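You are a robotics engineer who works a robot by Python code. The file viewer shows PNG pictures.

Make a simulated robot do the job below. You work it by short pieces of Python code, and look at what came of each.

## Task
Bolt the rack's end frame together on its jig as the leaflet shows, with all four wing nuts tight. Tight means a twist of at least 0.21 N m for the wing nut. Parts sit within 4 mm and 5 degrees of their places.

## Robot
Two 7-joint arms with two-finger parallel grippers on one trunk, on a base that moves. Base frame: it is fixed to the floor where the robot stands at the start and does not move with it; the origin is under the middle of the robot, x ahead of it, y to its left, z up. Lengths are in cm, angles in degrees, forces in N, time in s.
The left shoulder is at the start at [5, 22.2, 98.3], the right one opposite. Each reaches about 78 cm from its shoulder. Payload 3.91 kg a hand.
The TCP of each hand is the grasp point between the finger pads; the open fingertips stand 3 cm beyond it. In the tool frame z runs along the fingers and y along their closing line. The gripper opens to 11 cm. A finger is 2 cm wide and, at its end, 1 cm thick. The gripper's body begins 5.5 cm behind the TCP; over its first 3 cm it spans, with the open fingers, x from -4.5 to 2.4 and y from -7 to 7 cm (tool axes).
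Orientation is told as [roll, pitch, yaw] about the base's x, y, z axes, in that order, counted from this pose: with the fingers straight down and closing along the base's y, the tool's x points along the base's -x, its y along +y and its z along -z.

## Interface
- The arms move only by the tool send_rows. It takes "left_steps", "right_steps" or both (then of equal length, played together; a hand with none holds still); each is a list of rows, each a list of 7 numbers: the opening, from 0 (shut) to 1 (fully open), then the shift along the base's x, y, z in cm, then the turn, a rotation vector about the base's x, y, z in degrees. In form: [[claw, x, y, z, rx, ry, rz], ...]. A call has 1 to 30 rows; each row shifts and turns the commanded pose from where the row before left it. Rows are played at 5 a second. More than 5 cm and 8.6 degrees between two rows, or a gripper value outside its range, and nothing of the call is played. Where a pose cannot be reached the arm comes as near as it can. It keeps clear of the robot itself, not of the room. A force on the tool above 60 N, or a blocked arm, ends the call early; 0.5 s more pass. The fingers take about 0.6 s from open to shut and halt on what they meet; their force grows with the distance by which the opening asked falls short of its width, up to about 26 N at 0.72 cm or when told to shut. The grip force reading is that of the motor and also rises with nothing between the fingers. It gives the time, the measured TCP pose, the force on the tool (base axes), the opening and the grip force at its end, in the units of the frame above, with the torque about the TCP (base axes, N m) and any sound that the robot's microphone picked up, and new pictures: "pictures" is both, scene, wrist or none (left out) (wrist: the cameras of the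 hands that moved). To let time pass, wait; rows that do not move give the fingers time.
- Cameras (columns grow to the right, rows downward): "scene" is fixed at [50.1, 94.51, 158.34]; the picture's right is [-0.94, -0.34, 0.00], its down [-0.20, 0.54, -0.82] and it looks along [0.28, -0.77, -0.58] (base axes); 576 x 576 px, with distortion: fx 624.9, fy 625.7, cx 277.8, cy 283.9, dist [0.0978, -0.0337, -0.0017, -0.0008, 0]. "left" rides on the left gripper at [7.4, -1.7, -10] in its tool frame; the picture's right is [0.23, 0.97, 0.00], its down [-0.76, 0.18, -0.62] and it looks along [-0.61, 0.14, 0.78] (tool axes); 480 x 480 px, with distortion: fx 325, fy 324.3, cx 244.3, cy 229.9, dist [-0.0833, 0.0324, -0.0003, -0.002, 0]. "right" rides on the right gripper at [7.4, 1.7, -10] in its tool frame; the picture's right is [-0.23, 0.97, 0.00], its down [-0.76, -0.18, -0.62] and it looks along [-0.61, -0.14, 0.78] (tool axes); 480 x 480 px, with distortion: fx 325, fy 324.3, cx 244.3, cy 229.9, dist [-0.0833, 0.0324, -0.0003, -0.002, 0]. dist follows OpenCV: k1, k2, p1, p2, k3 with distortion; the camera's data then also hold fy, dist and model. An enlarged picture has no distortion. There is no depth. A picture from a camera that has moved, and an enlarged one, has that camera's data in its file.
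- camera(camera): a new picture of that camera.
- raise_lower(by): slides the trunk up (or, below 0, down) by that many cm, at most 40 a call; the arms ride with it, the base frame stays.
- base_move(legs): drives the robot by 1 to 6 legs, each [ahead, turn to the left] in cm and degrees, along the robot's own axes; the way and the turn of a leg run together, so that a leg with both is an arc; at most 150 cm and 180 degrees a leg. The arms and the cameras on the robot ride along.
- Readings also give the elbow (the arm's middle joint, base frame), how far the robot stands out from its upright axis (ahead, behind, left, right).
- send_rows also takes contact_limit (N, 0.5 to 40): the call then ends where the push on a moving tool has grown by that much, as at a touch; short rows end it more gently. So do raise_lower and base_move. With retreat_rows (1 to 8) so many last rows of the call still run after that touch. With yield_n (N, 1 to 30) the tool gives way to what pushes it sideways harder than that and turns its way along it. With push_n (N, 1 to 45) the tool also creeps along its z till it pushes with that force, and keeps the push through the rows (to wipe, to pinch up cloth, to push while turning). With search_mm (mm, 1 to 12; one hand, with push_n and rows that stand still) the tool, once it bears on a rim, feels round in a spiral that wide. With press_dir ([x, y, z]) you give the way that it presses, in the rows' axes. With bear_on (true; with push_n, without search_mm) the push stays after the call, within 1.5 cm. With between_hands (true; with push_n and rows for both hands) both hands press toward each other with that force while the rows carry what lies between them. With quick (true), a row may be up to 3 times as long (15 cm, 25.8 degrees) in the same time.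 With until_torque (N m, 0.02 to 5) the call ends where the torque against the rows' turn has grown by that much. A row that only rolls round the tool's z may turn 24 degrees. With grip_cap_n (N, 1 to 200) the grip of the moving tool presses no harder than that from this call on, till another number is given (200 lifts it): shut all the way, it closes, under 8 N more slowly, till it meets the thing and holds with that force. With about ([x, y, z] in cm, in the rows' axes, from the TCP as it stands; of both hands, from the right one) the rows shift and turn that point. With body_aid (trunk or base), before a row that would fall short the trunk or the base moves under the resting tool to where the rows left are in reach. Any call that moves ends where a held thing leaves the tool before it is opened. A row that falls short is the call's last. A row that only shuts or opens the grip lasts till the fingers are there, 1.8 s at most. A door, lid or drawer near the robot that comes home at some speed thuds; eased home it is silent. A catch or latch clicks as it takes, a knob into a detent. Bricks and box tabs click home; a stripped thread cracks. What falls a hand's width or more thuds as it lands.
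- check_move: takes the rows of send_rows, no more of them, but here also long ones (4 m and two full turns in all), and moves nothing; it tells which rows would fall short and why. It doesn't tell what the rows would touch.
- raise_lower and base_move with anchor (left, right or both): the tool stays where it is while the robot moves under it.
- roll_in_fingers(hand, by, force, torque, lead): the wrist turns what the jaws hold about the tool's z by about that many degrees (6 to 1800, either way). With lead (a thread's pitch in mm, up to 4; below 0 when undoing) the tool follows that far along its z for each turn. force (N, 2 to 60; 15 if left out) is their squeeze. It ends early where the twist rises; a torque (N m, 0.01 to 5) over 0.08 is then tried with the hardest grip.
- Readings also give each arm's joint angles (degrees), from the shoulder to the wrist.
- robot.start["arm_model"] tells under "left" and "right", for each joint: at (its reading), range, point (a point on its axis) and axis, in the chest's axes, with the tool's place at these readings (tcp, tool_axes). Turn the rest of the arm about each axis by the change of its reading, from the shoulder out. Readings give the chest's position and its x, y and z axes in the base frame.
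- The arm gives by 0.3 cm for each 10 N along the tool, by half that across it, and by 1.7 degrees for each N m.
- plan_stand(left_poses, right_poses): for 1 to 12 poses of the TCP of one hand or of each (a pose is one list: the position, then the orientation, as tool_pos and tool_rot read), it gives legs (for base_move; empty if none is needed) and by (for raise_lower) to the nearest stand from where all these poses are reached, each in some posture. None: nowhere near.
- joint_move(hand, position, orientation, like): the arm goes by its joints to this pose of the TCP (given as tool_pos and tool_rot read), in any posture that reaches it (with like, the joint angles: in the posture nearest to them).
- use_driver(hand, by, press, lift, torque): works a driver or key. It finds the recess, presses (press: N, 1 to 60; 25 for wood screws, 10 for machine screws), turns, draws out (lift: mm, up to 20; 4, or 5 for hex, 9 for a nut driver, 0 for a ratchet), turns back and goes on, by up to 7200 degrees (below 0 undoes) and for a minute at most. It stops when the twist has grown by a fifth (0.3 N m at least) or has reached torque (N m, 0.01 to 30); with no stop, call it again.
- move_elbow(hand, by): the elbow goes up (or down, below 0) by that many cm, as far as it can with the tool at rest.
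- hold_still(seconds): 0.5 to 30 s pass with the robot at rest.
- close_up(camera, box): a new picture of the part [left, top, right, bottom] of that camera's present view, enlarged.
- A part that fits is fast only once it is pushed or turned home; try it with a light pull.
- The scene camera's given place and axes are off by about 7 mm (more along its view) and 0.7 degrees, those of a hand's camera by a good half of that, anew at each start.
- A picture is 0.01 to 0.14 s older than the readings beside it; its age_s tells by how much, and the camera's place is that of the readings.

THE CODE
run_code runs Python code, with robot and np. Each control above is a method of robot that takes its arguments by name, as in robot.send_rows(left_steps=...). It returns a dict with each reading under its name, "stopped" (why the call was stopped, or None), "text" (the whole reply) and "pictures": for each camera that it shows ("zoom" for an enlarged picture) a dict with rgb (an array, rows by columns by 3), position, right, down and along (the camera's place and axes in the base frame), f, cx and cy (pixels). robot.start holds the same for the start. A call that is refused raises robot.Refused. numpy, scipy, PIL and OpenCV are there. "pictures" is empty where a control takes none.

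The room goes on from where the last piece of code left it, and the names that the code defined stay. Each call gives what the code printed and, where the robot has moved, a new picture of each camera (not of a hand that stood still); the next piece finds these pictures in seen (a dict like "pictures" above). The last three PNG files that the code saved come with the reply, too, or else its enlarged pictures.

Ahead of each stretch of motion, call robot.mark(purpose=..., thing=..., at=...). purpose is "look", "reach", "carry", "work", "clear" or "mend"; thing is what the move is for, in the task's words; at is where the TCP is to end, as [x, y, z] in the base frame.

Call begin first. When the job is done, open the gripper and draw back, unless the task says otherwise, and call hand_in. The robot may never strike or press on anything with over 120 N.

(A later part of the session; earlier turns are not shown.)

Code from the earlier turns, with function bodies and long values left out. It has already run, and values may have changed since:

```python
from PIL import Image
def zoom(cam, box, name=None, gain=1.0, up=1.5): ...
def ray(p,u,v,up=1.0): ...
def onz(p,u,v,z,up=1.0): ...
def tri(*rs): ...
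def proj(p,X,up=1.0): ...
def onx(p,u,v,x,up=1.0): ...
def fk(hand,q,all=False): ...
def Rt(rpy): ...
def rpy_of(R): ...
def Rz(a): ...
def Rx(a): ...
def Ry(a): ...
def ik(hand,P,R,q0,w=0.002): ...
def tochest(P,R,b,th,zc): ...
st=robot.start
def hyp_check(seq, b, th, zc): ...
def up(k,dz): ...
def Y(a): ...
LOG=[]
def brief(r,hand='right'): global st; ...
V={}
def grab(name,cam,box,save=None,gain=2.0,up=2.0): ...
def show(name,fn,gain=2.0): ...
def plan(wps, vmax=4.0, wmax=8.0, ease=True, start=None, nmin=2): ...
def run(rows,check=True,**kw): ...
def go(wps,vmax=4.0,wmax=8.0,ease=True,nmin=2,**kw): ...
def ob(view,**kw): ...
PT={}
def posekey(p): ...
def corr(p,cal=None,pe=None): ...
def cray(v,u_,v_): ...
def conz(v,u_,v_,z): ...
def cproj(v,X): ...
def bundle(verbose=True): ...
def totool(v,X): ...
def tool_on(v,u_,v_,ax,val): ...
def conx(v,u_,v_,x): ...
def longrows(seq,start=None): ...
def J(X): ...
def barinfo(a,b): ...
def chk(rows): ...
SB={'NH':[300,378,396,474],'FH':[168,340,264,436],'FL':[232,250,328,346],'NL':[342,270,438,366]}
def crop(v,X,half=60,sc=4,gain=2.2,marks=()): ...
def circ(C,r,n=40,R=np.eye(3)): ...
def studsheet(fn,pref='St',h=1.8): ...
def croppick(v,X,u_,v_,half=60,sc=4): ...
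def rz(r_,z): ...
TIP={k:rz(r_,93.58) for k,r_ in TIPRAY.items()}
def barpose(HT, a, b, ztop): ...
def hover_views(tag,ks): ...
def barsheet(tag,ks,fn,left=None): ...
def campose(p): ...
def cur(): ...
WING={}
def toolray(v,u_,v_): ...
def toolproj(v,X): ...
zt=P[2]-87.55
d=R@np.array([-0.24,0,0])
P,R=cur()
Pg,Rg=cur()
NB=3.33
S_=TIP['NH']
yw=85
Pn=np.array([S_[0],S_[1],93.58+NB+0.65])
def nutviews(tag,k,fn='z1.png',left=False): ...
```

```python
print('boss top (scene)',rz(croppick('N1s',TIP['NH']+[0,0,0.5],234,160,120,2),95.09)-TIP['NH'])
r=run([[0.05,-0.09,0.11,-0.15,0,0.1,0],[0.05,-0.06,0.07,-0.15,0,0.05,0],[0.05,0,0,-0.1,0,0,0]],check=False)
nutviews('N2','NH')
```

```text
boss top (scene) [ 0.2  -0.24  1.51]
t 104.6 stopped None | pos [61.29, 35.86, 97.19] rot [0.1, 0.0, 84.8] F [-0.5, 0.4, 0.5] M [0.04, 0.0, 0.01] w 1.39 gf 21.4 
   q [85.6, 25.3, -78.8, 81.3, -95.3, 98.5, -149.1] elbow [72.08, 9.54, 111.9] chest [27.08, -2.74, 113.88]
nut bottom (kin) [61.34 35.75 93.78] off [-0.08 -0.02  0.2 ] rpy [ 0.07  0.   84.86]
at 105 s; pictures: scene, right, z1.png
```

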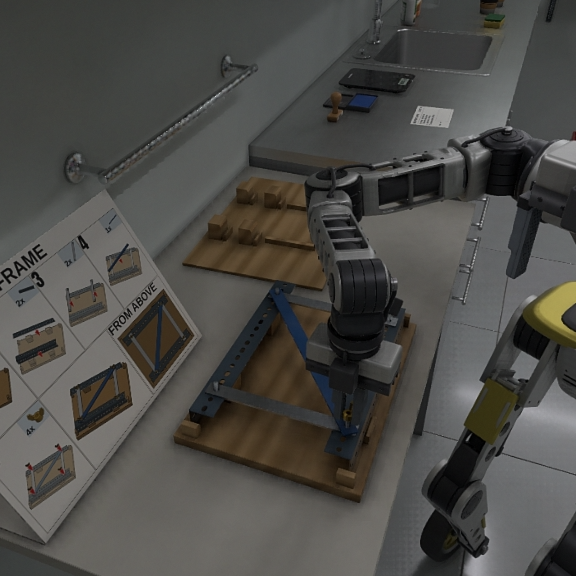

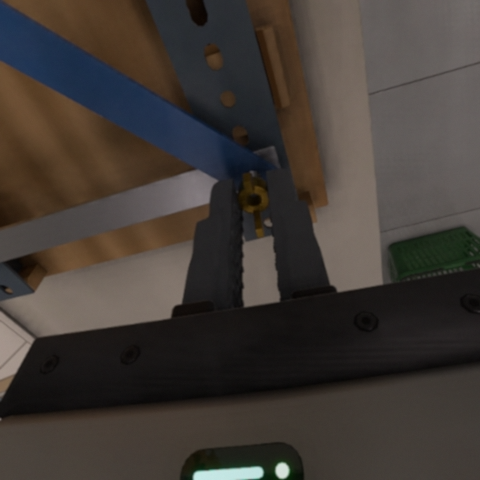

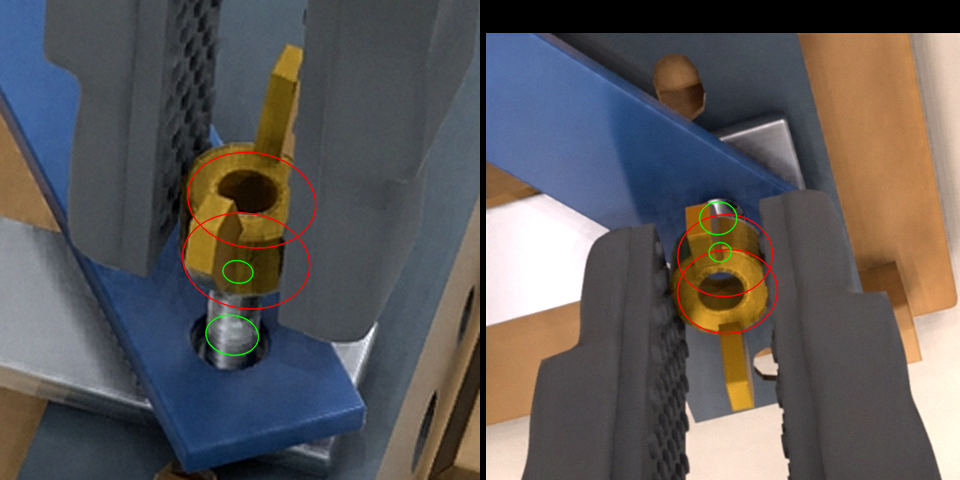

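```python
robot.mark(purpose='work',thing='first wing nut',at=[float(S_[0]),float(S_[1]),95.85])
r=run([[0.05,0,0,0,0,0,0]]*4,check=False,push_n=4)
print(r['text'][-700:])
nutviews('N3','NH')
```

```text
t 105.9 stopped None | pos [61.36, 35.69, 96.3] rot [0.1, 0.0, 84.8] F [0.0, -1.2, -1.4] M [0.02, 0.03, 0.0] w 1.39 gf 21.1 
   q [84.9, 25.4, -79.1, 81.4, -95.8, 97.8, -149.1] elbow [71.89, 9.36, 111.87] chest [27.08, -2.73, 113.88]
 16.3, -93.4, 60.0, -59.1, 115.0, -130.4]
left_elbow: [15.69, 35.03, 132.3]
right_tool_pos: [61.36, 35.69, 96.3]
right_tool_rot: [0.1, 0.0, 84.8]
right_wrist_force: [0.0, -1.2, -1.4]
right_mean force: [0.16, 0.05, -0.23]
right_moment: [0.02, 0.03, 0.0]
right_grip_width: 1.39
right_grip_force: 21.1
right_joint angles: [84.9, 25.4, -79.1, 81.4, -95.8, 97.8, -149.1]
right_elbow: [71.89, 9.36, 111.87]
right joints allow a turn about the tool's z of: [320.0, -20.0]
trunk travel left (down, up): [-37.7, 10.5]
robot x, y, heading: [27.03, -2.8, 60.5]
stands out: [55.3, 29.3, 35.1, 39.9]
chest position: [27.08, -2.73, 113.88]
chest axes: [[0.492, 0.8706, 0.0], [-0.8706, 0.492, 0.0], [0.0, 0.0, 1.0]]
nut bottom (kin) [61.34 35.69 93.06] off [-0.09 -0.08 -0.52] rpy [ 0.11 -0.03 84.89]
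at 106 s; pictures: scene, right, z1.png
```

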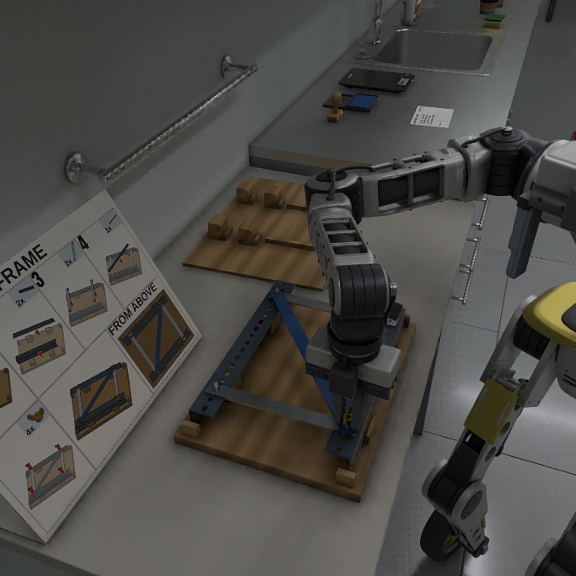

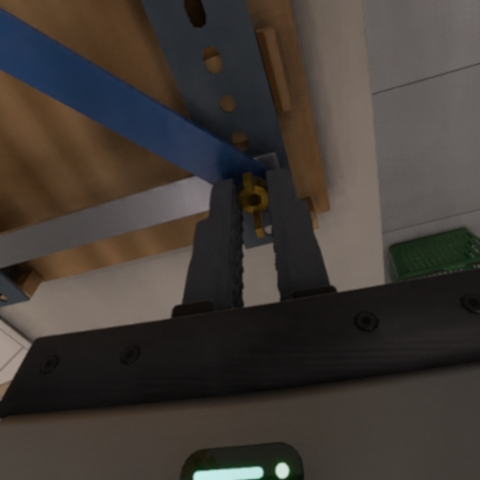

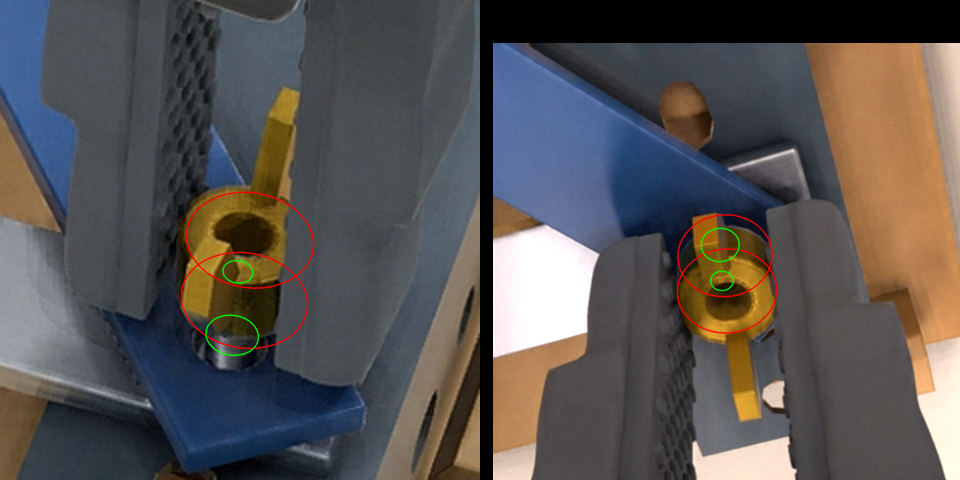

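```python
r=run([[0.05,0,0,0,0,0,0]]*4,check=False,push_n=4)
print(r['right_mean force'])
nutviews('N4','NH')
```

```text
t 106.9 stopped None | pos [61.32, 35.83, 96.18] rot [0.1, 0.0, 84.8] F [0.6, -0.7, 5.7] M [-0.09, 0.0, 0.03] w 1.39 gf 21.1 
   q [84.6, 25.4, -79.3, 81.4, -96.0, 97.5, -149.2] elbow [71.81, 9.26, 111.59] chest [27.06, -2.77, 113.89]
[0.2, 0.0, 1.68]
nut bottom (kin) [61.25 35.73 92.83] off [-0.17 -0.04 -0.75] rpy [ 0.08 -0.07 84.86]
at 107 s; pictures: scene, z1.png
```

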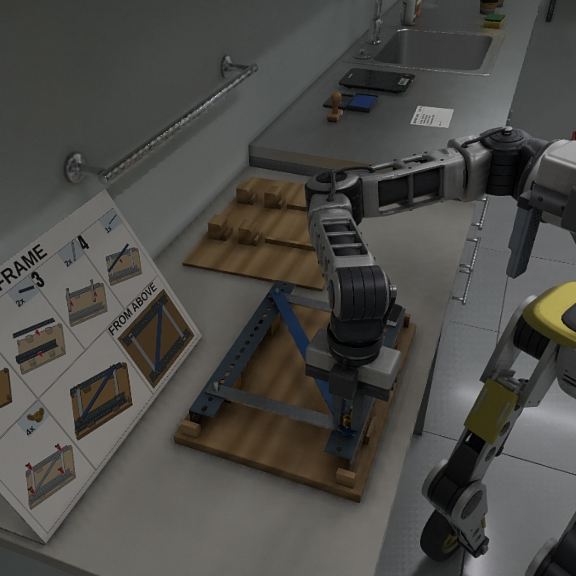

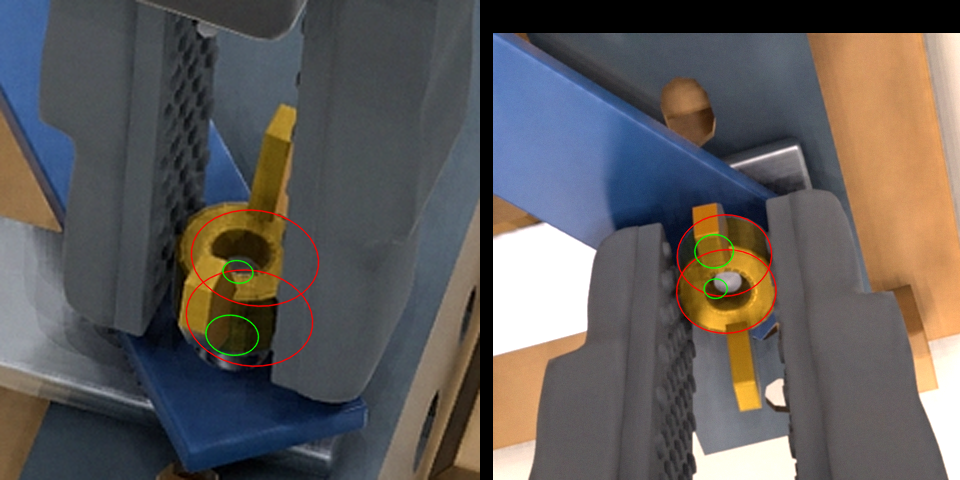

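```python
def tz():
    R=Rt(st['right_tool_rot']);return R[:,2]
def turnrows(g,deg,dz=0,step=23.0,axis=None):
    n=int(np.ceil(abs(deg)/step));a=np.array([0,0,-1.]) if axis is None else axis
    return [[g,0,0,dz/n,*map(float,a*deg/n)] for _ in range(n)]
r=run(turnrows(0.05,300,step=21.5),check=True,push_n=4,until_torque=0.1)
nutviews('N5','NH')
```

```text
t 110.3 stopped None | pos [61.31, 35.85, 96.01] rot [0.1, 0.0, 144.8] F [-0.3, -0.1, 3.9] M [-0.08, 0.0, 0.01] w 1.39 gf 21.0 
   q [76.2, 22.9, -66.4, 81.3, -105.7, 105.6, 149.4] elbow [71.2, 9.69, 107.53] chest [27.06, -2.76, 113.88]
nut bottom (kin) [61.35 35.73 92.67] off [-0.07 -0.04 -0.91] rpy [  0.09  -0.02 144.8 ]
at 110 s; pictures: scene, right, z1.png
```

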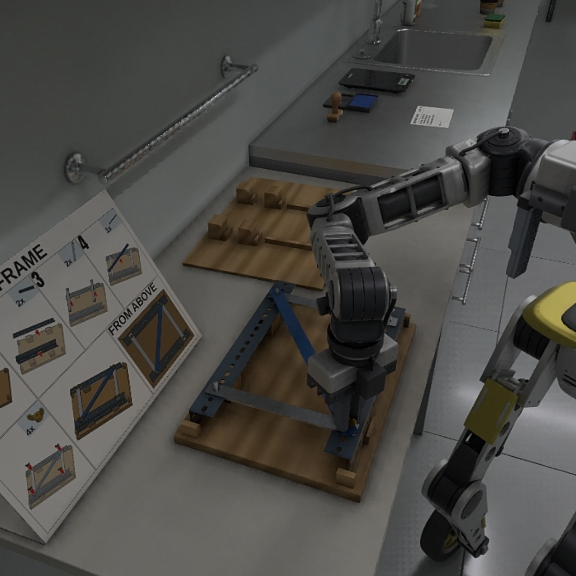

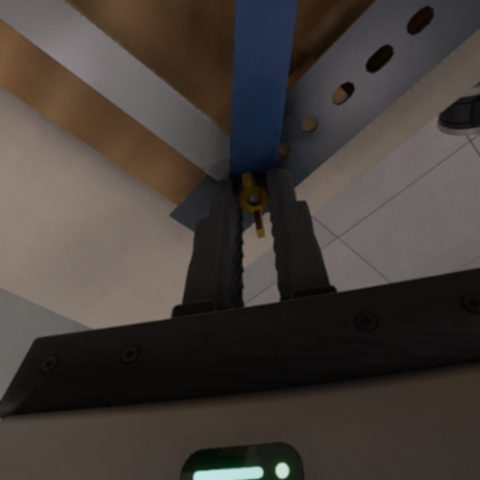

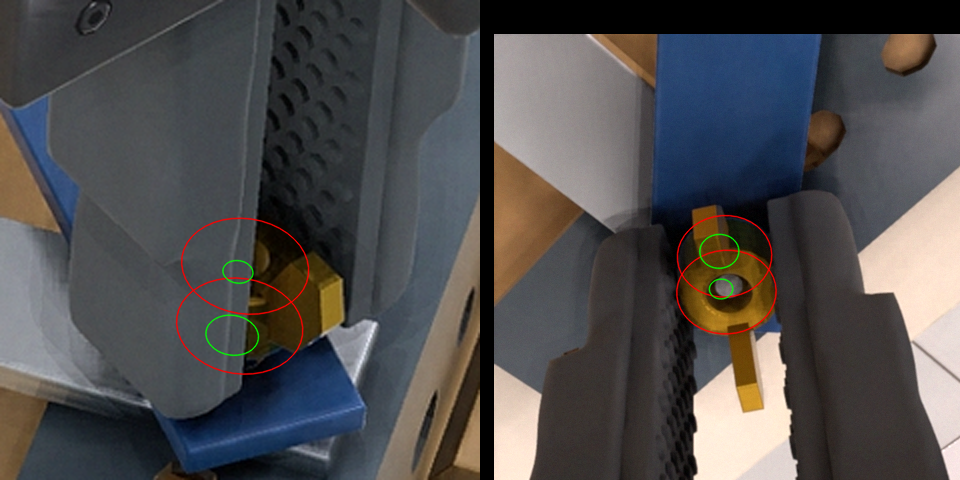

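```python
def prof(deg):
    n=int(np.ceil((abs(deg)+24)/23.0));w=np.ones(n);
    if n>=4: w[0]=0.6;w[-1]=0.4
    w=w/w.sum()*abs(deg)
    assert w.max()<23.9,w
    return w*np.sign(deg)
def backswing(deg=180,dz=0.0,dxy=(0,0),g=0.40,gc=0.07):
    w=prof(deg);n=len(w)
    rows=[[g,0,0,0,0,0,0]]+[[g,dxy[0]/n,dxy[1]/n,dz/n,0,0,float(a)] for a in w]+[[gc,0,0,0,0,0,0]]
    return run(rows,check=False)
def stroke(deg=180,lead=0.1,gc=0.07,tq=0.08,**kw):
    w=prof(deg)
    rows=[[gc,0,0,float(-lead*a/360),0,0,float(-a)] for a in w]
    return run(rows,check=False,until_torque=tq,**kw)
r=backswing(180,dz=0.1)
nutviews('N6','NH','z1.png')
r=stroke(180,lead=0.12)
nutviews('N7','NH','z2.png')
```

```text
t 113.8 stopped None | pos [61.29, 35.76, 95.87] rot [0.3, -0.1, -35.1] F [0.3, -0.1, -0.1] M [-0.01, -0.02, 0.01] w 1.4 gf 20.2 
   q [83.9, 25.4, -78.5, 81.9, -97.1, 97.9, -28.9] elbow [72.06, 9.11, 111.08] chest [27.02, -2.92, 113.79]
nut bottom (kin) [61.29 35.79 92.6 ] off [-0.14  0.02 -0.98] rpy [  0.29  -0.13 -35.1 ]
t 115.9 stopped None | pos [61.32, 35.78, 95.82] rot [0.3, 0.2, 144.8] F [-0.1, -0.6, 0.3] M [-0.02, 0.04, 0.01] w 1.39 gf 19.9 
   q [78.9, 23.8, -70.8, 81.1, -102.4, 103.1, 149.9] elbow [71.26, 9.3, 108.57] chest [27.02, -2.91, 113.79]
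nut bottom (kin) [61.39 35.67 92.5 ] off [-0.03 -0.1  -1.08] rpy [  0.29   0.22 144.81]
at 116 s; pictures: scene, z1.png, z2.png
```

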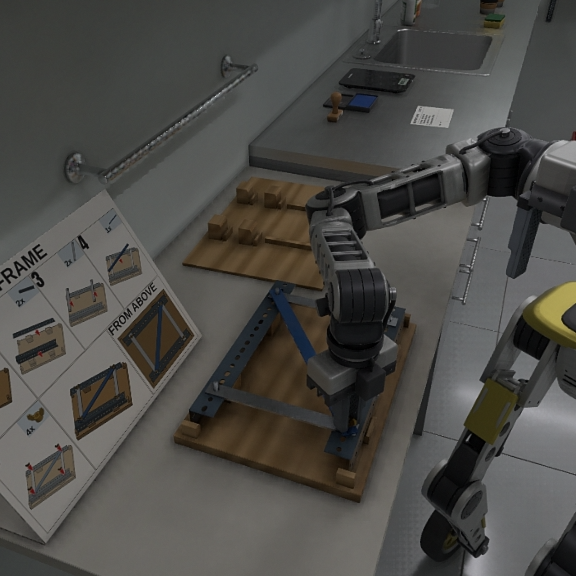

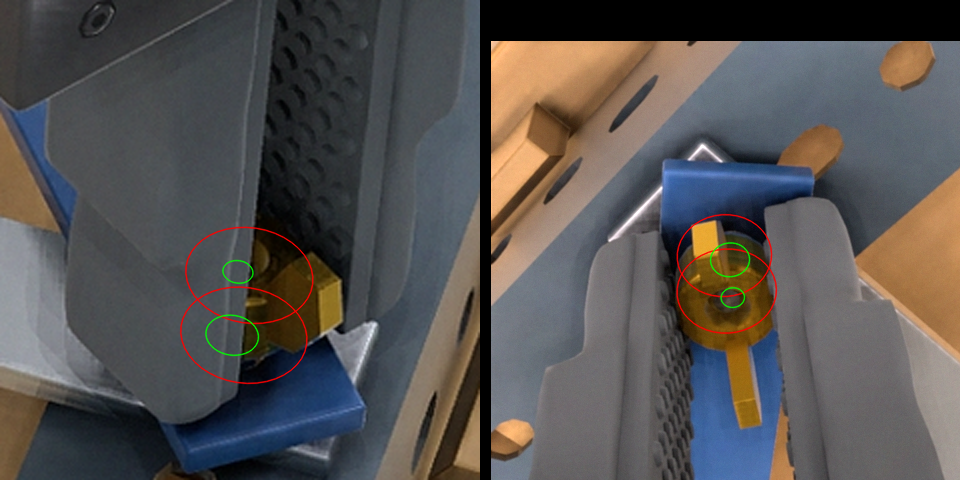

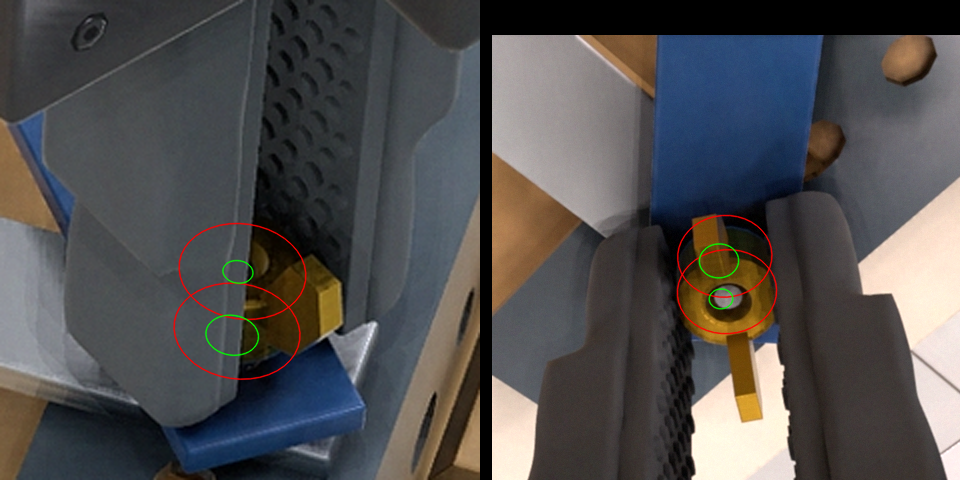

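```python
def brief(r,hand='right'):
    print('t',r['t'],'STOP '+r['stopped'][:110] if r['stopped'] else '','|',r[hand+'_tool_pos'],r[hand+'_tool_rot'],'F',r[hand+'_wrist_force'],'M',r[hand+'_moment'],'w',r[hand+'_grip_width'],'gf',r[hand+'_grip_force'],'j6,7',r[hand+'_joint angles'][5:],'elb z',r[hand+'_elbow'][2],[ (k,v) for k,v in r.items() if 'sound' in k or 'heard' in k])
    global st; st=r; LOG.append(r)
for i in range(4):
    r=backswing(180,dz=0.17 if i==0 else 0)
    r=stroke(180,lead=0.1)
    if r['stopped']: break
nutviews('N8','NH','z1.png')
```

```text
t 119.4  | [61.34, 35.68, 96.08] [0.2, 0.2, -35.1] F [-0.1, -0.7, 1.2] M [0.01, -0.01, 0.01] w 1.39 gf 19.8 j6,7 [97.7, -29.1] elb z 111.07 []
t 121.6  | [61.35, 35.7, 96.03] [0.2, 0.3, 145.1] F [0.8, -0.6, -0.2] M [0.01, -0.01, 0.01] w 1.39 gf 21.0 j6,7 [102.6, 149.8] elb z 109.29 []
t 124.9  | [61.22, 35.8, 96.25] [0.4, 0.1, -34.9] F [0.5, 0.4, -0.1] M [0.0, 0.0, -0.01] w 1.4 gf 20.8 j6,7 [97.4, -29.2] elb z 111.46 []
t 127.1  | [61.46, 35.66, 95.98] [0.1, 0.3, 145.2] F [2.9, -1.9, 2.5] M [0.01, -0.04, 0.01] w 1.39 gf 20.1 j6,7 [103.2, 149.7] elb z 108.78 []
t 130.6  | [61.29, 35.79, 95.91] [0.3, 0.1, -35.1] F [-0.3, -0.1, 0.0] M [-0.02, -0.02, -0.03] w 1.39 gf 20.1 j6,7 [97.4, -29.0] elb z 111.44 []
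t 132.8  | [61.38, 35.72, 95.93] [0.3, 0.5, 144.8] F [-0.2, -0.9, 0.3] M [-0.01, 0.01, 0.0] w 1.39 gf 20.2 j6,7 [102.8, 150.0] elb z 109.21 []
t 136.1  | [61.42, 35.76, 95.98] [0.6, 0.2, -34.8] F [-0.8, 0.2, -0.3] M [-0.01, 0.05, 0.0] w 1.4 gf 20.0 j6,7 [96.9, -29.3] elb z 111.46 []
t 138.4  | [61.42, 35.78, 95.93] [0.2, 0.3, 144.9] F [0.1, -0.2, 0.9] M [-0.02, -0.03, 0.05] w 1.39 gf 20.2 j6,7 [102.2, 150.1] elb z 109.45 []
nut bottom (kin) [61.43 35.7  92.54] off [ 0.01 -0.07 -1.04] rpy [  0.23   0.27 144.82]
at 138 s; pictures: scene, z1.png
```

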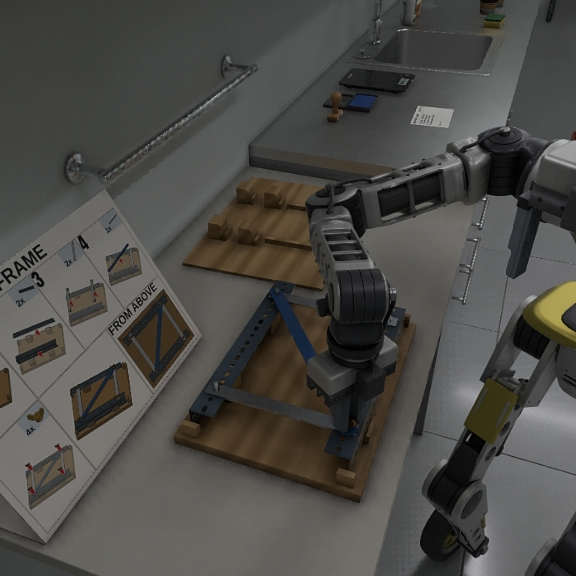

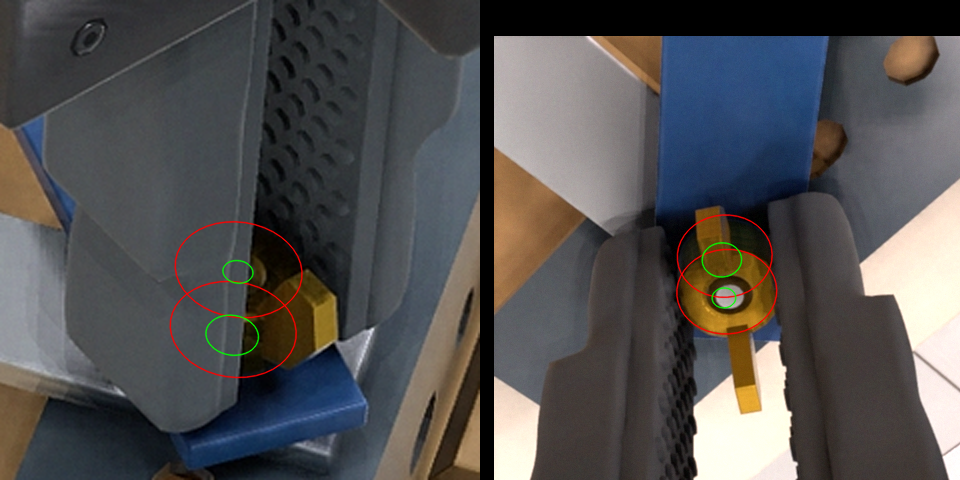

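```python
r=backswing(180,dz=0.03,gc=0.0)
rows=[[0,0,0,0,0,0,-5.0]]*30
r=run(rows,check=False,until_torque=0.28)
print(r['text'][:260]); 
nutviews('N9','NH','z1.png')
```

```text
t 141.7  | [61.45, 35.74, 96.0] [0.3, 0.2, -34.8] F [0.5, -0.2, 0.5] M [-0.03, 0.01, -0.05] w 1.38 gf 25.4 j6,7 [96.9, -29.3] elb z 111.51 []
t 148.1  | [61.45, 35.75, 95.96] [0.2, 0.3, 175.1] F [1.9, 1.6, -0.8] M [0.04, 0.0, 0.01] w 1.38 gf 26.2 j6,7 [101.0, 120.2] elb z 109.8 []
t: 148.1
left_tool_pos: [40.56, 41.64, 126.45]
left_tool_rot: [0.0, -0.1, 60.5]
left_wrist_force: [-0.9, -0.3, 0.7]
left_moment: [0.02, -0.02, 0.01]
left_grip_width: 11.01
left_grip_force: 0.1
left_joint angles: [129.8, 16.3, -93.4, 60.1, -59.1, 114.9, -130.4]
nut bottom (kin) [61.47 35.73 92.54] off [ 0.05 -0.04 -1.04] rpy [  0.19   0.3  175.12]
at 148 s; pictures: scene, right, z1.png
```

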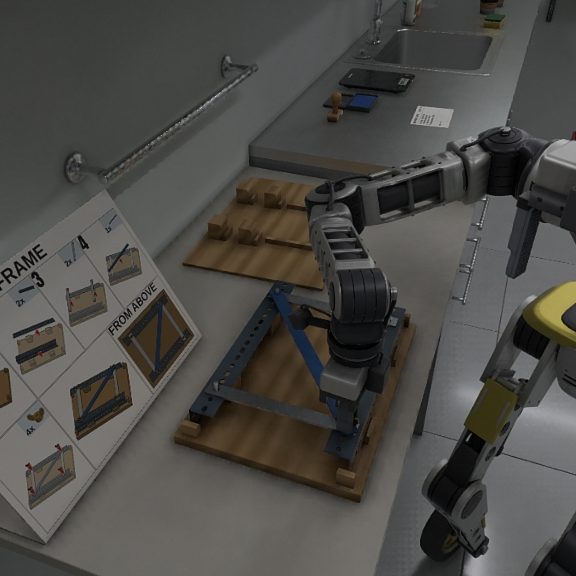

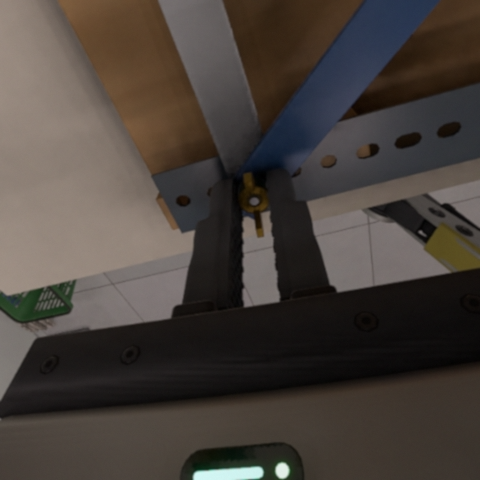

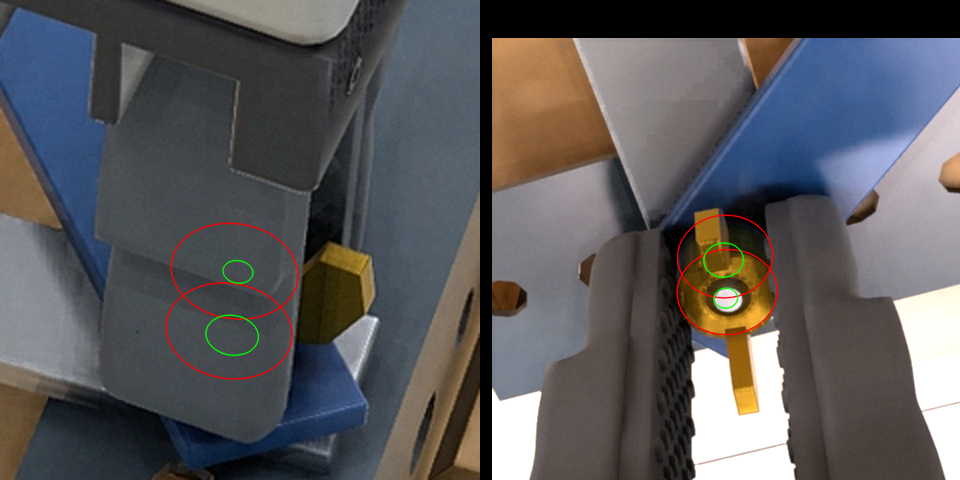

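```python
for i in range(3):
    r=backswing(180,dz=0.0,gc=0.0)
    r=stroke(180,lead=0.1,gc=0.0,tq=0.1)
    if r['stopped']: break
nutviews('N10','NH','z1.png')
```

```text
t 151.6  | [61.44, 35.74, 95.93] [0.4, 0.0, -4.7] F [-0.4, -0.3, -0.7] M [0.0, 0.0, -0.01] w 1.38 gf 26.5 j6,7 [96.2, -59.3] elb z 111.9 []
t 153.2 STOP stopped in row 6 (right hand): the torque grew by the amount asked; the commanded pose is now the measured one | [61.36, 35.82, 95.85] [0.4, 0.2, -98.1] F [0.3, 0.4, 1.4] M [-0.05, 0.0, -0.02] w 1.37 gf 26.5 j6,7 [98.3, 33.9] elb z 111.17 []
nut bottom (kin) [61.41 35.85 92.5 ] off [-0.01  0.08 -1.08] rpy [  0.35   0.16 -98.09]
at 153 s; pictures: scene, right, z1.png
```

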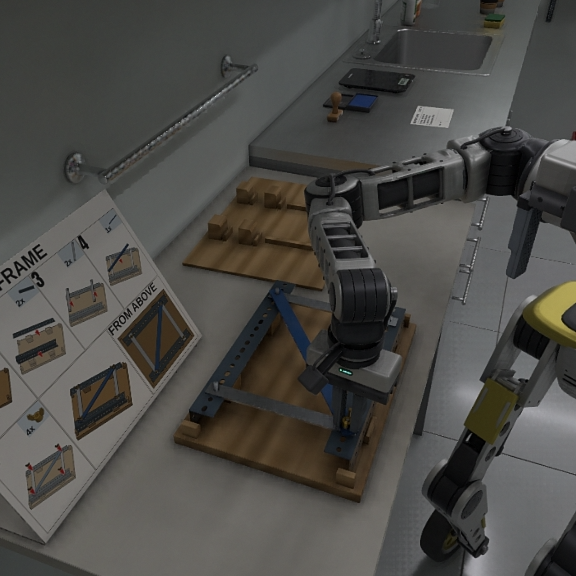

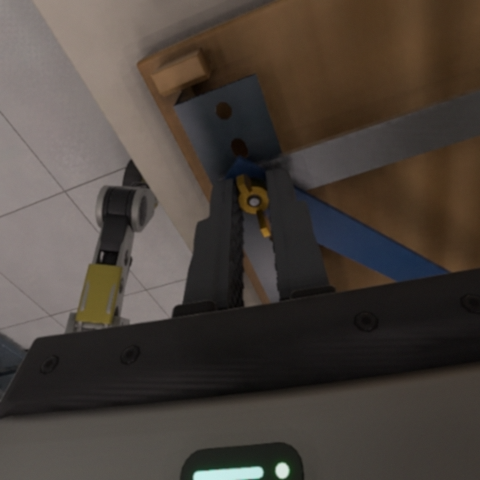

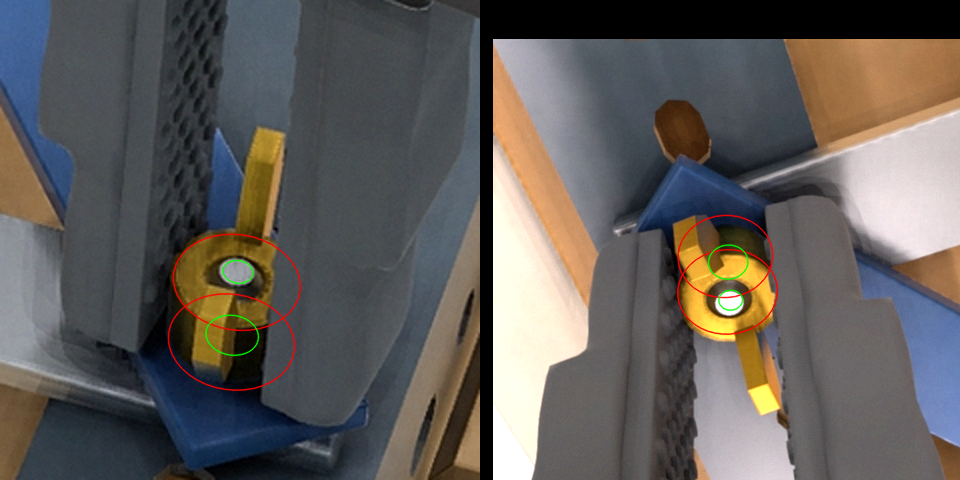

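```python
rows=[[0,0,0,0,0,0,-1.5]]*30
r=run(rows,check=False,until_torque=0.30)
print(r['text'][:260]); 
nutviews('N11','NH','z1.png')
```

```text
t 159.5  | [61.37, 35.82, 95.85] [0.1, 0.3, -142.6] F [0.1, 0.3, 0.5] M [0.0, 0.02, 0.23] w 1.35 gf 26.3 j6,7 [99.4, 78.1] elb z 110.52 []
t: 159.5
left_tool_pos: [40.52, 41.62, 126.45]
left_tool_rot: [0.0, 0.0, 60.6]
left_wrist_force: [0.6, 0.5, 0.3]
left_moment: [0.06, -0.01, -0.01]
left_grip_width: 11.01
left_grip_force: 0.0
left_joint angles: [129.8, 16.4, -93.4, 60.1, -59.1, 114.9, -130.4]
l
nut bottom (kin) [61.41 35.8  92.49] off [-0.02  0.03 -1.09] rpy [   0.16    0.28 -142.54]
at 159 s; pictures: scene, right, z1.png
```

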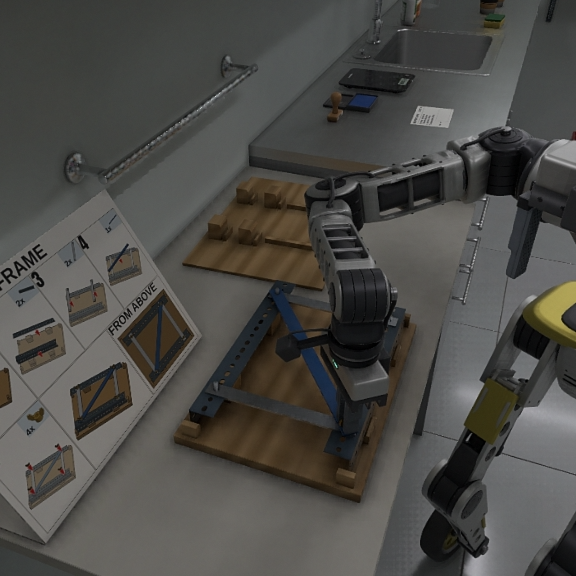

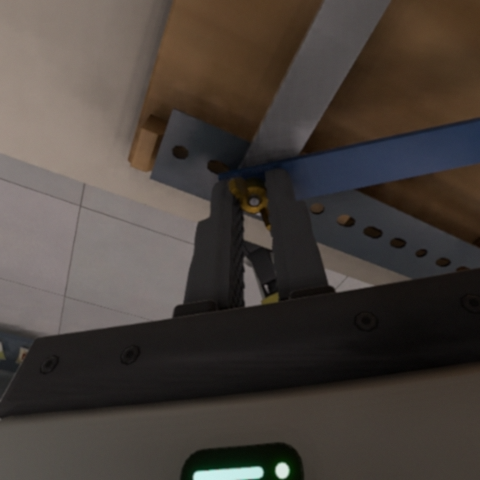

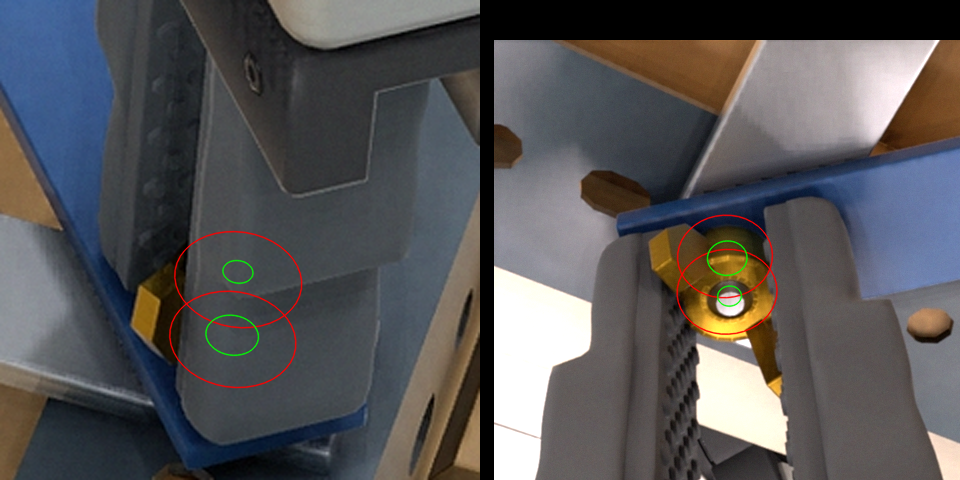

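```python
r=run([[0,0,0,0,0,0,-2.0]]*6+[[0,0,0,0,0,0,0]]*2,check=False)
nutviews('N12','NH','z1.png')
```

```text
t 161.1  | [61.37, 35.82, 95.85] [0.1, 0.3, -154.2] F [0.2, 0.4, 0.5] M [0.11, 0.03, 0.28] w 1.35 gf 26.3 j6,7 [99.8, 89.7] elb z 110.2 []
nut bottom (kin) [61.44 35.75 92.5 ] off [ 0.01 -0.02 -1.08] rpy [   0.12    0.33 -154.16]
at 161 s; pictures: scene, right, z1.png
```

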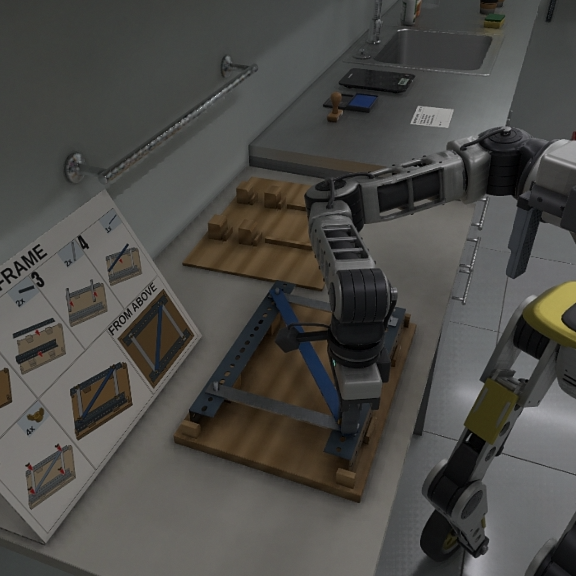

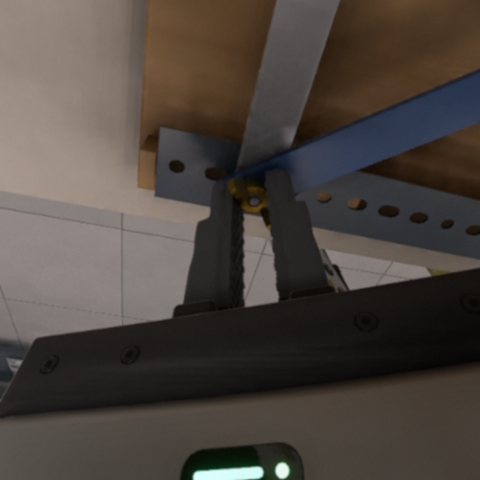

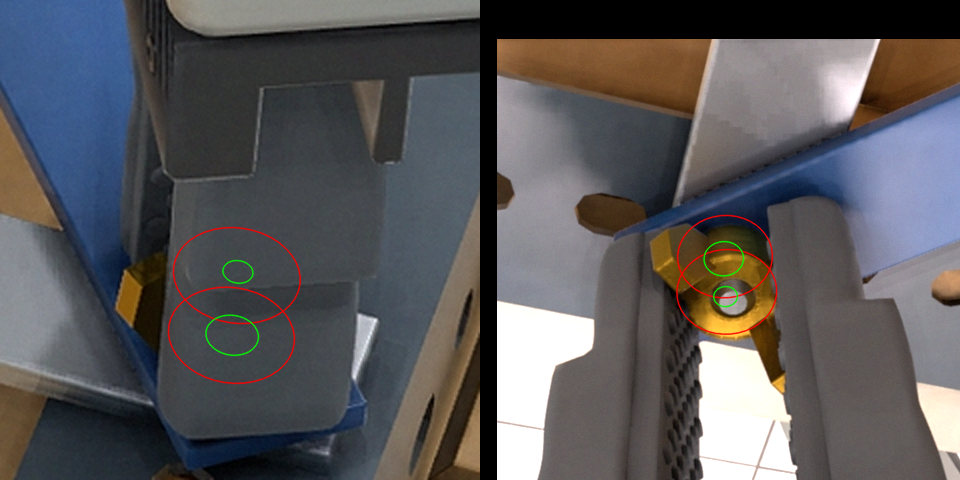

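```python
r=run([[0,0,0,0,0,0,-2.0]]*5+[[0,0,0,0,0,0,0]]*2,check=False)
nutviews('N13','NH','z1.png')
```

```text
t 162.6  | [61.38, 35.82, 95.85] [0.1, 0.3, -164.1] F [1.8, -0.2, 0.8] M [-0.13, 0.06, 0.31] w 1.3 gf 25.2 j6,7 [100.0, 99.6] elb z 109.89 []
nut bottom (kin) [61.48 35.8  92.51] off [ 0.05  0.03 -1.07] rpy [   0.07    0.27 -164.12]
at 163 s; pictures: scene, right, z1.png
```

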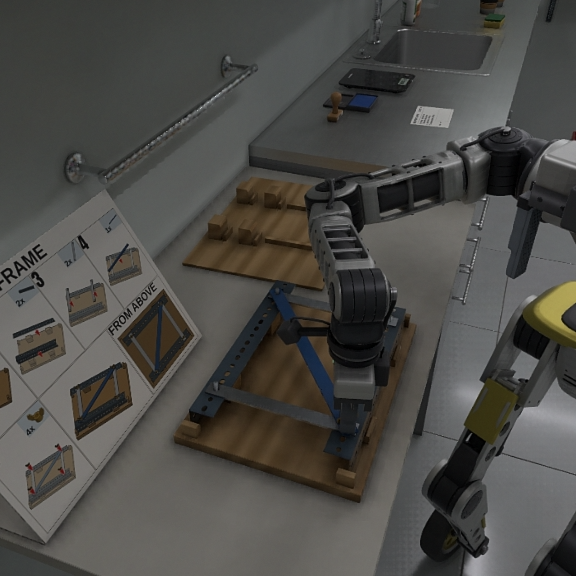

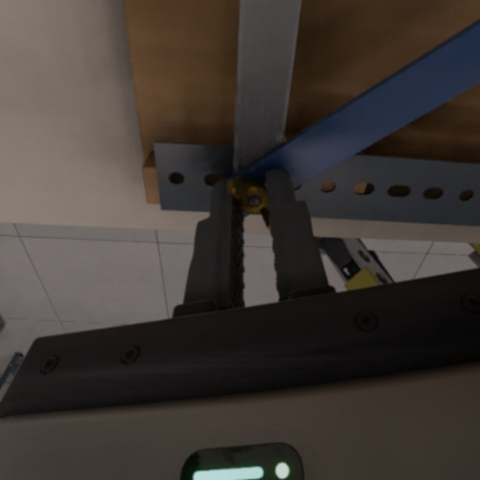

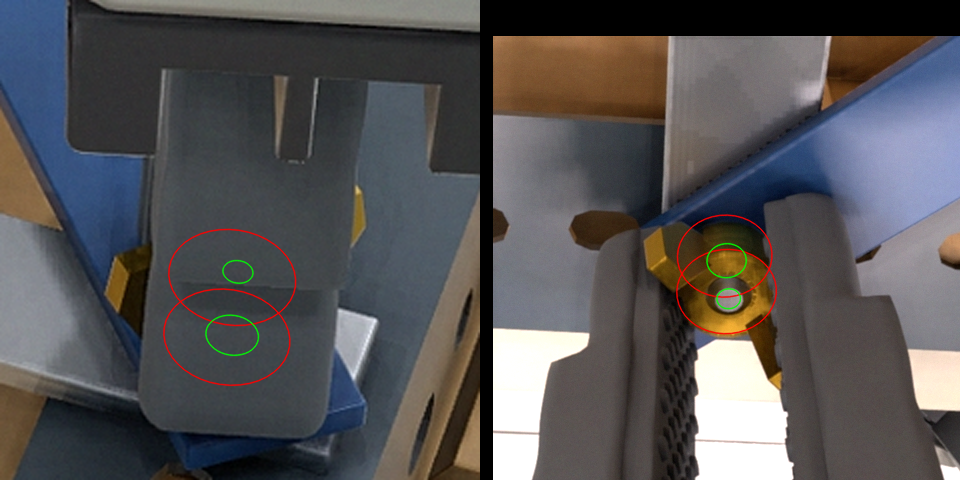

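```python
def leave(name):
    P,R=cur()
    robot.mark(purpose='clear',thing=name,at=[float(P[0]),float(P[1]),float(P[2]+3.2)])
    return run([[0.36,0,0,0,0,0,0],[0.36,0,0,1.2,0,0,0],[0.36,0,0,2.0,0,0,0]],check=False)
def wrapyaw(a,near):
    return a+180*np.round((near-a)/180)
def reach_nut(k,name,yw,mid):
    n=PT[k]
    robot.mark(purpose='reach',thing=name,at=[float(n[0]),float(n[1]),89.9])
    return go(mid+[([n[0]-0.1,n[1]+0.8,95.5],Y(yw),0.26),([n[0],n[1],92.5],Y(yw),0.26),([n[0],n[1],90.0],Y(yw),0.26)],vmax=3.8,wmax=8)
r=leave('first wing nut')
r=reach_nut('n2','second wing nut',WING['n2']-180,[([64,29,101],Y(-155),0.33),([75,2,101.5],Y(-118),0.28)])
grab('R30a','right',[180,120,330,270],'z1.png',2.0)
grab('S30b','scene',[175,255,425,505],'z3.png',2.2,1.7);
P,R=cur();print(P,rpy_of(R),R.T@(PT['n2']-P))
```

```text
t 163.9  | [61.44, 35.78, 98.91] [0.3, 0.4, -164.8] F [0.4, 1.4, -0.8] M [0.02, -0.02, -0.01] w 3.94 gf 0.1 j6,7 [102.2, 100.6] elb z 112.2 []
t 168.6  | [78.73, -23.9, 90.17] [0.2, -0.1, -88.9] F [0.2, -0.1, -0.8] M [-0.02, 0.04, 0.01] w 2.95 gf 0.1 j6,7 [85.3, -56.1] elb z 111.45 []
[ 78.72 -23.96  90.14] [  0.16  -0.1  -88.93] [-0.11  0.28  2.59]
at 169 s; pictures: scene, right, z1.png, z3.png
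```

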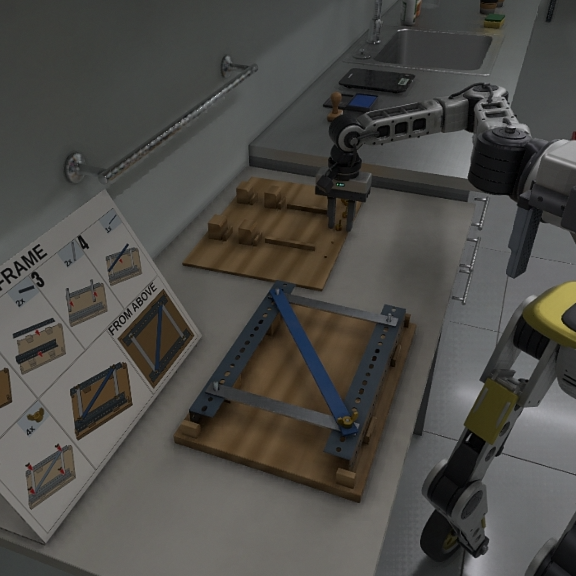

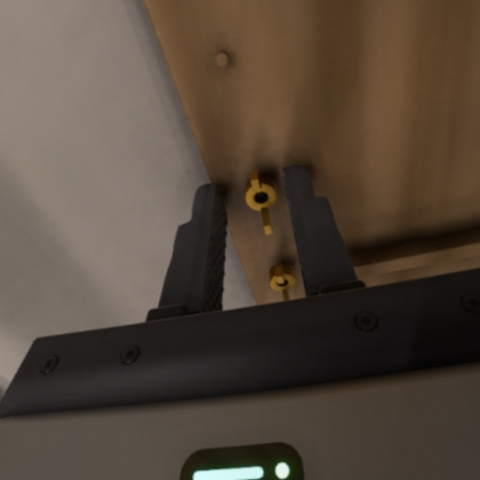

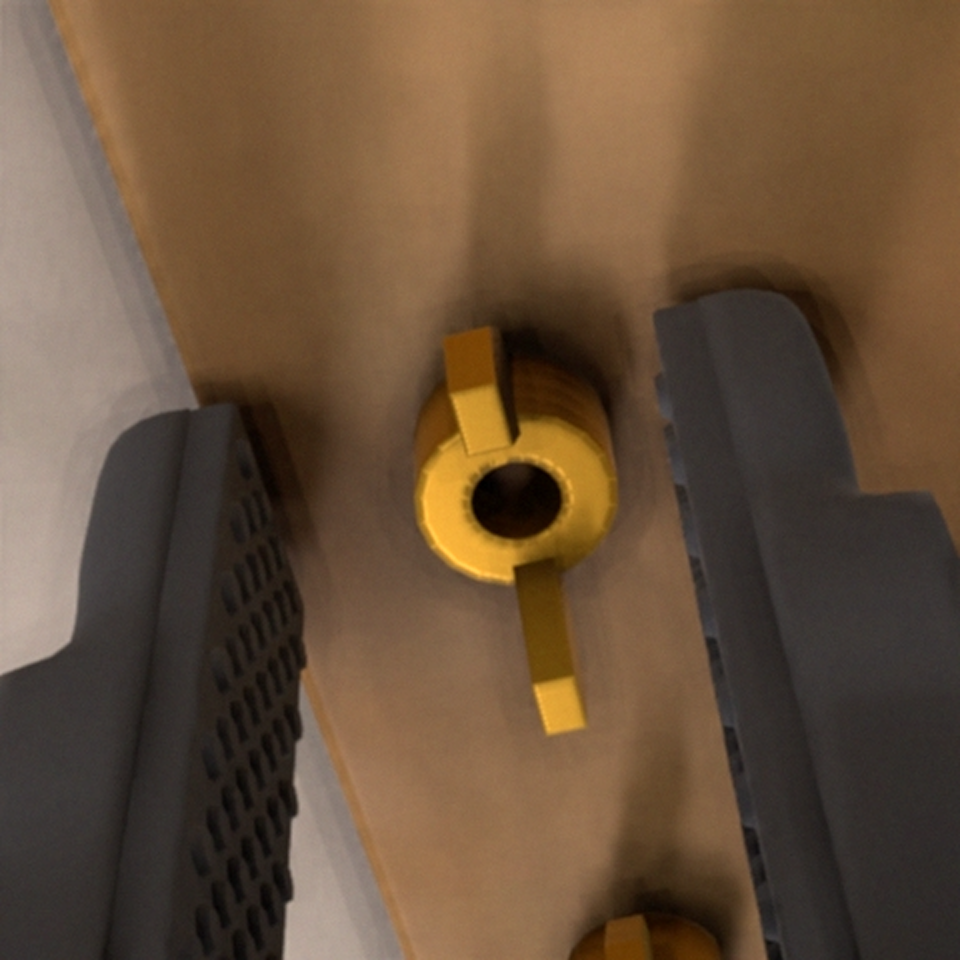

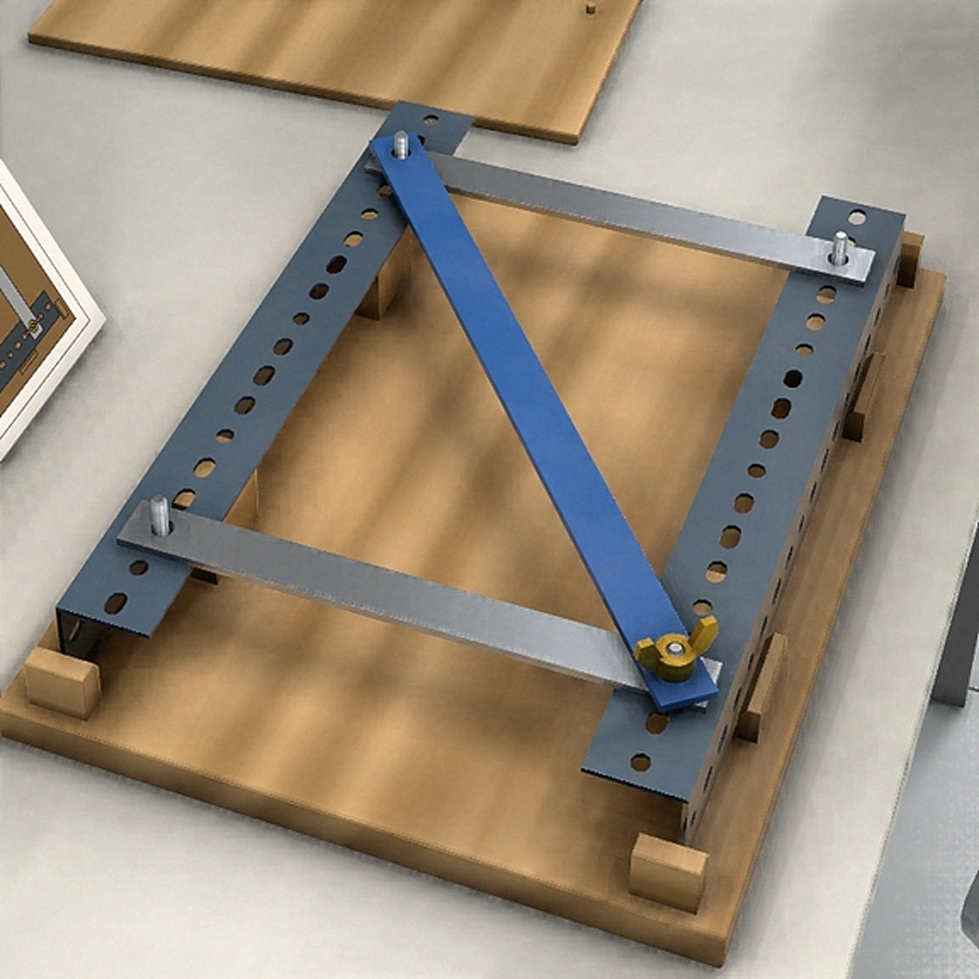

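```python
def grip_nut(view,uv,ztop=87.55):
    P,R=cur();b=tool_on(view,*uv,2,P[2]-ztop);print('boss in tool',b)
    d=R@np.array([b[0]+0.1,b[1],0]);dz=ztop+2.36-P[2]
    return run([[0.24,d[0]*0.7,d[1]*0.7,dz*0.7,0,0,0],[0.21,d[0]*0.3,d[1]*0.3,dz*0.3,0,0,0],[0.17,0,0,0,0,0,0],[0.05,0,0,0,0,0,0],[0.05,0,0,0,0,0,0]],check=False)
r=grip_nut('R30a',(516,499))
grab('R31a','right',[180,120,330,270],'z2.png',2.0)
Pg,Rg=cur();print(Pg);NB=Pg[2]-86.56
hover_views('St',['FH','FL','NL']);studsheet('z3.png')
q=np.array(st['right_joint angles'])
for k in ('FL','FH','NL'):
    Pc,Rc=tochest(TIP[k]+[0,0,3],Y(-90),(27.05,-2.85),60.5,113.8)
    s,e=ik('right',Pc,Rc,np.array([78,60,-72,100,-92,95,0.]));print(k,s.round(0),e,'yaw for j7=-150:',-90+s[6]+150)
```

```text
boss in tool [-0.21  0.31  2.59]
t 169.9  | [79.09, -24.03, 89.95] [0.2, 0.0, -88.9] F [0.4, 0.4, 0.5] M [-0.02, 0.0, -0.01] w 1.42 gf 20.5 j6,7 [84.9, -56.4] elb z 111.68 []
[ 79.11 -24.06  89.98]
FL [ 77.  81. -72. 108. -91.  95.  -3.] 0.0003060674592702913 yaw for j7=-150: 57.04142248118909
FH [  87.   29.  -77.   46. -100.   96.  -13.] 0.0022894626053909816 yaw for j7=-150: 47.204669901226296
NL [ 78.  68. -72. 140. -88.  98.  42.] 0.0004934622030611226 yaw for j7=-150: 102.00170669085432
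at 170 s; pictures: scene, right, z2.png, z3.png
```

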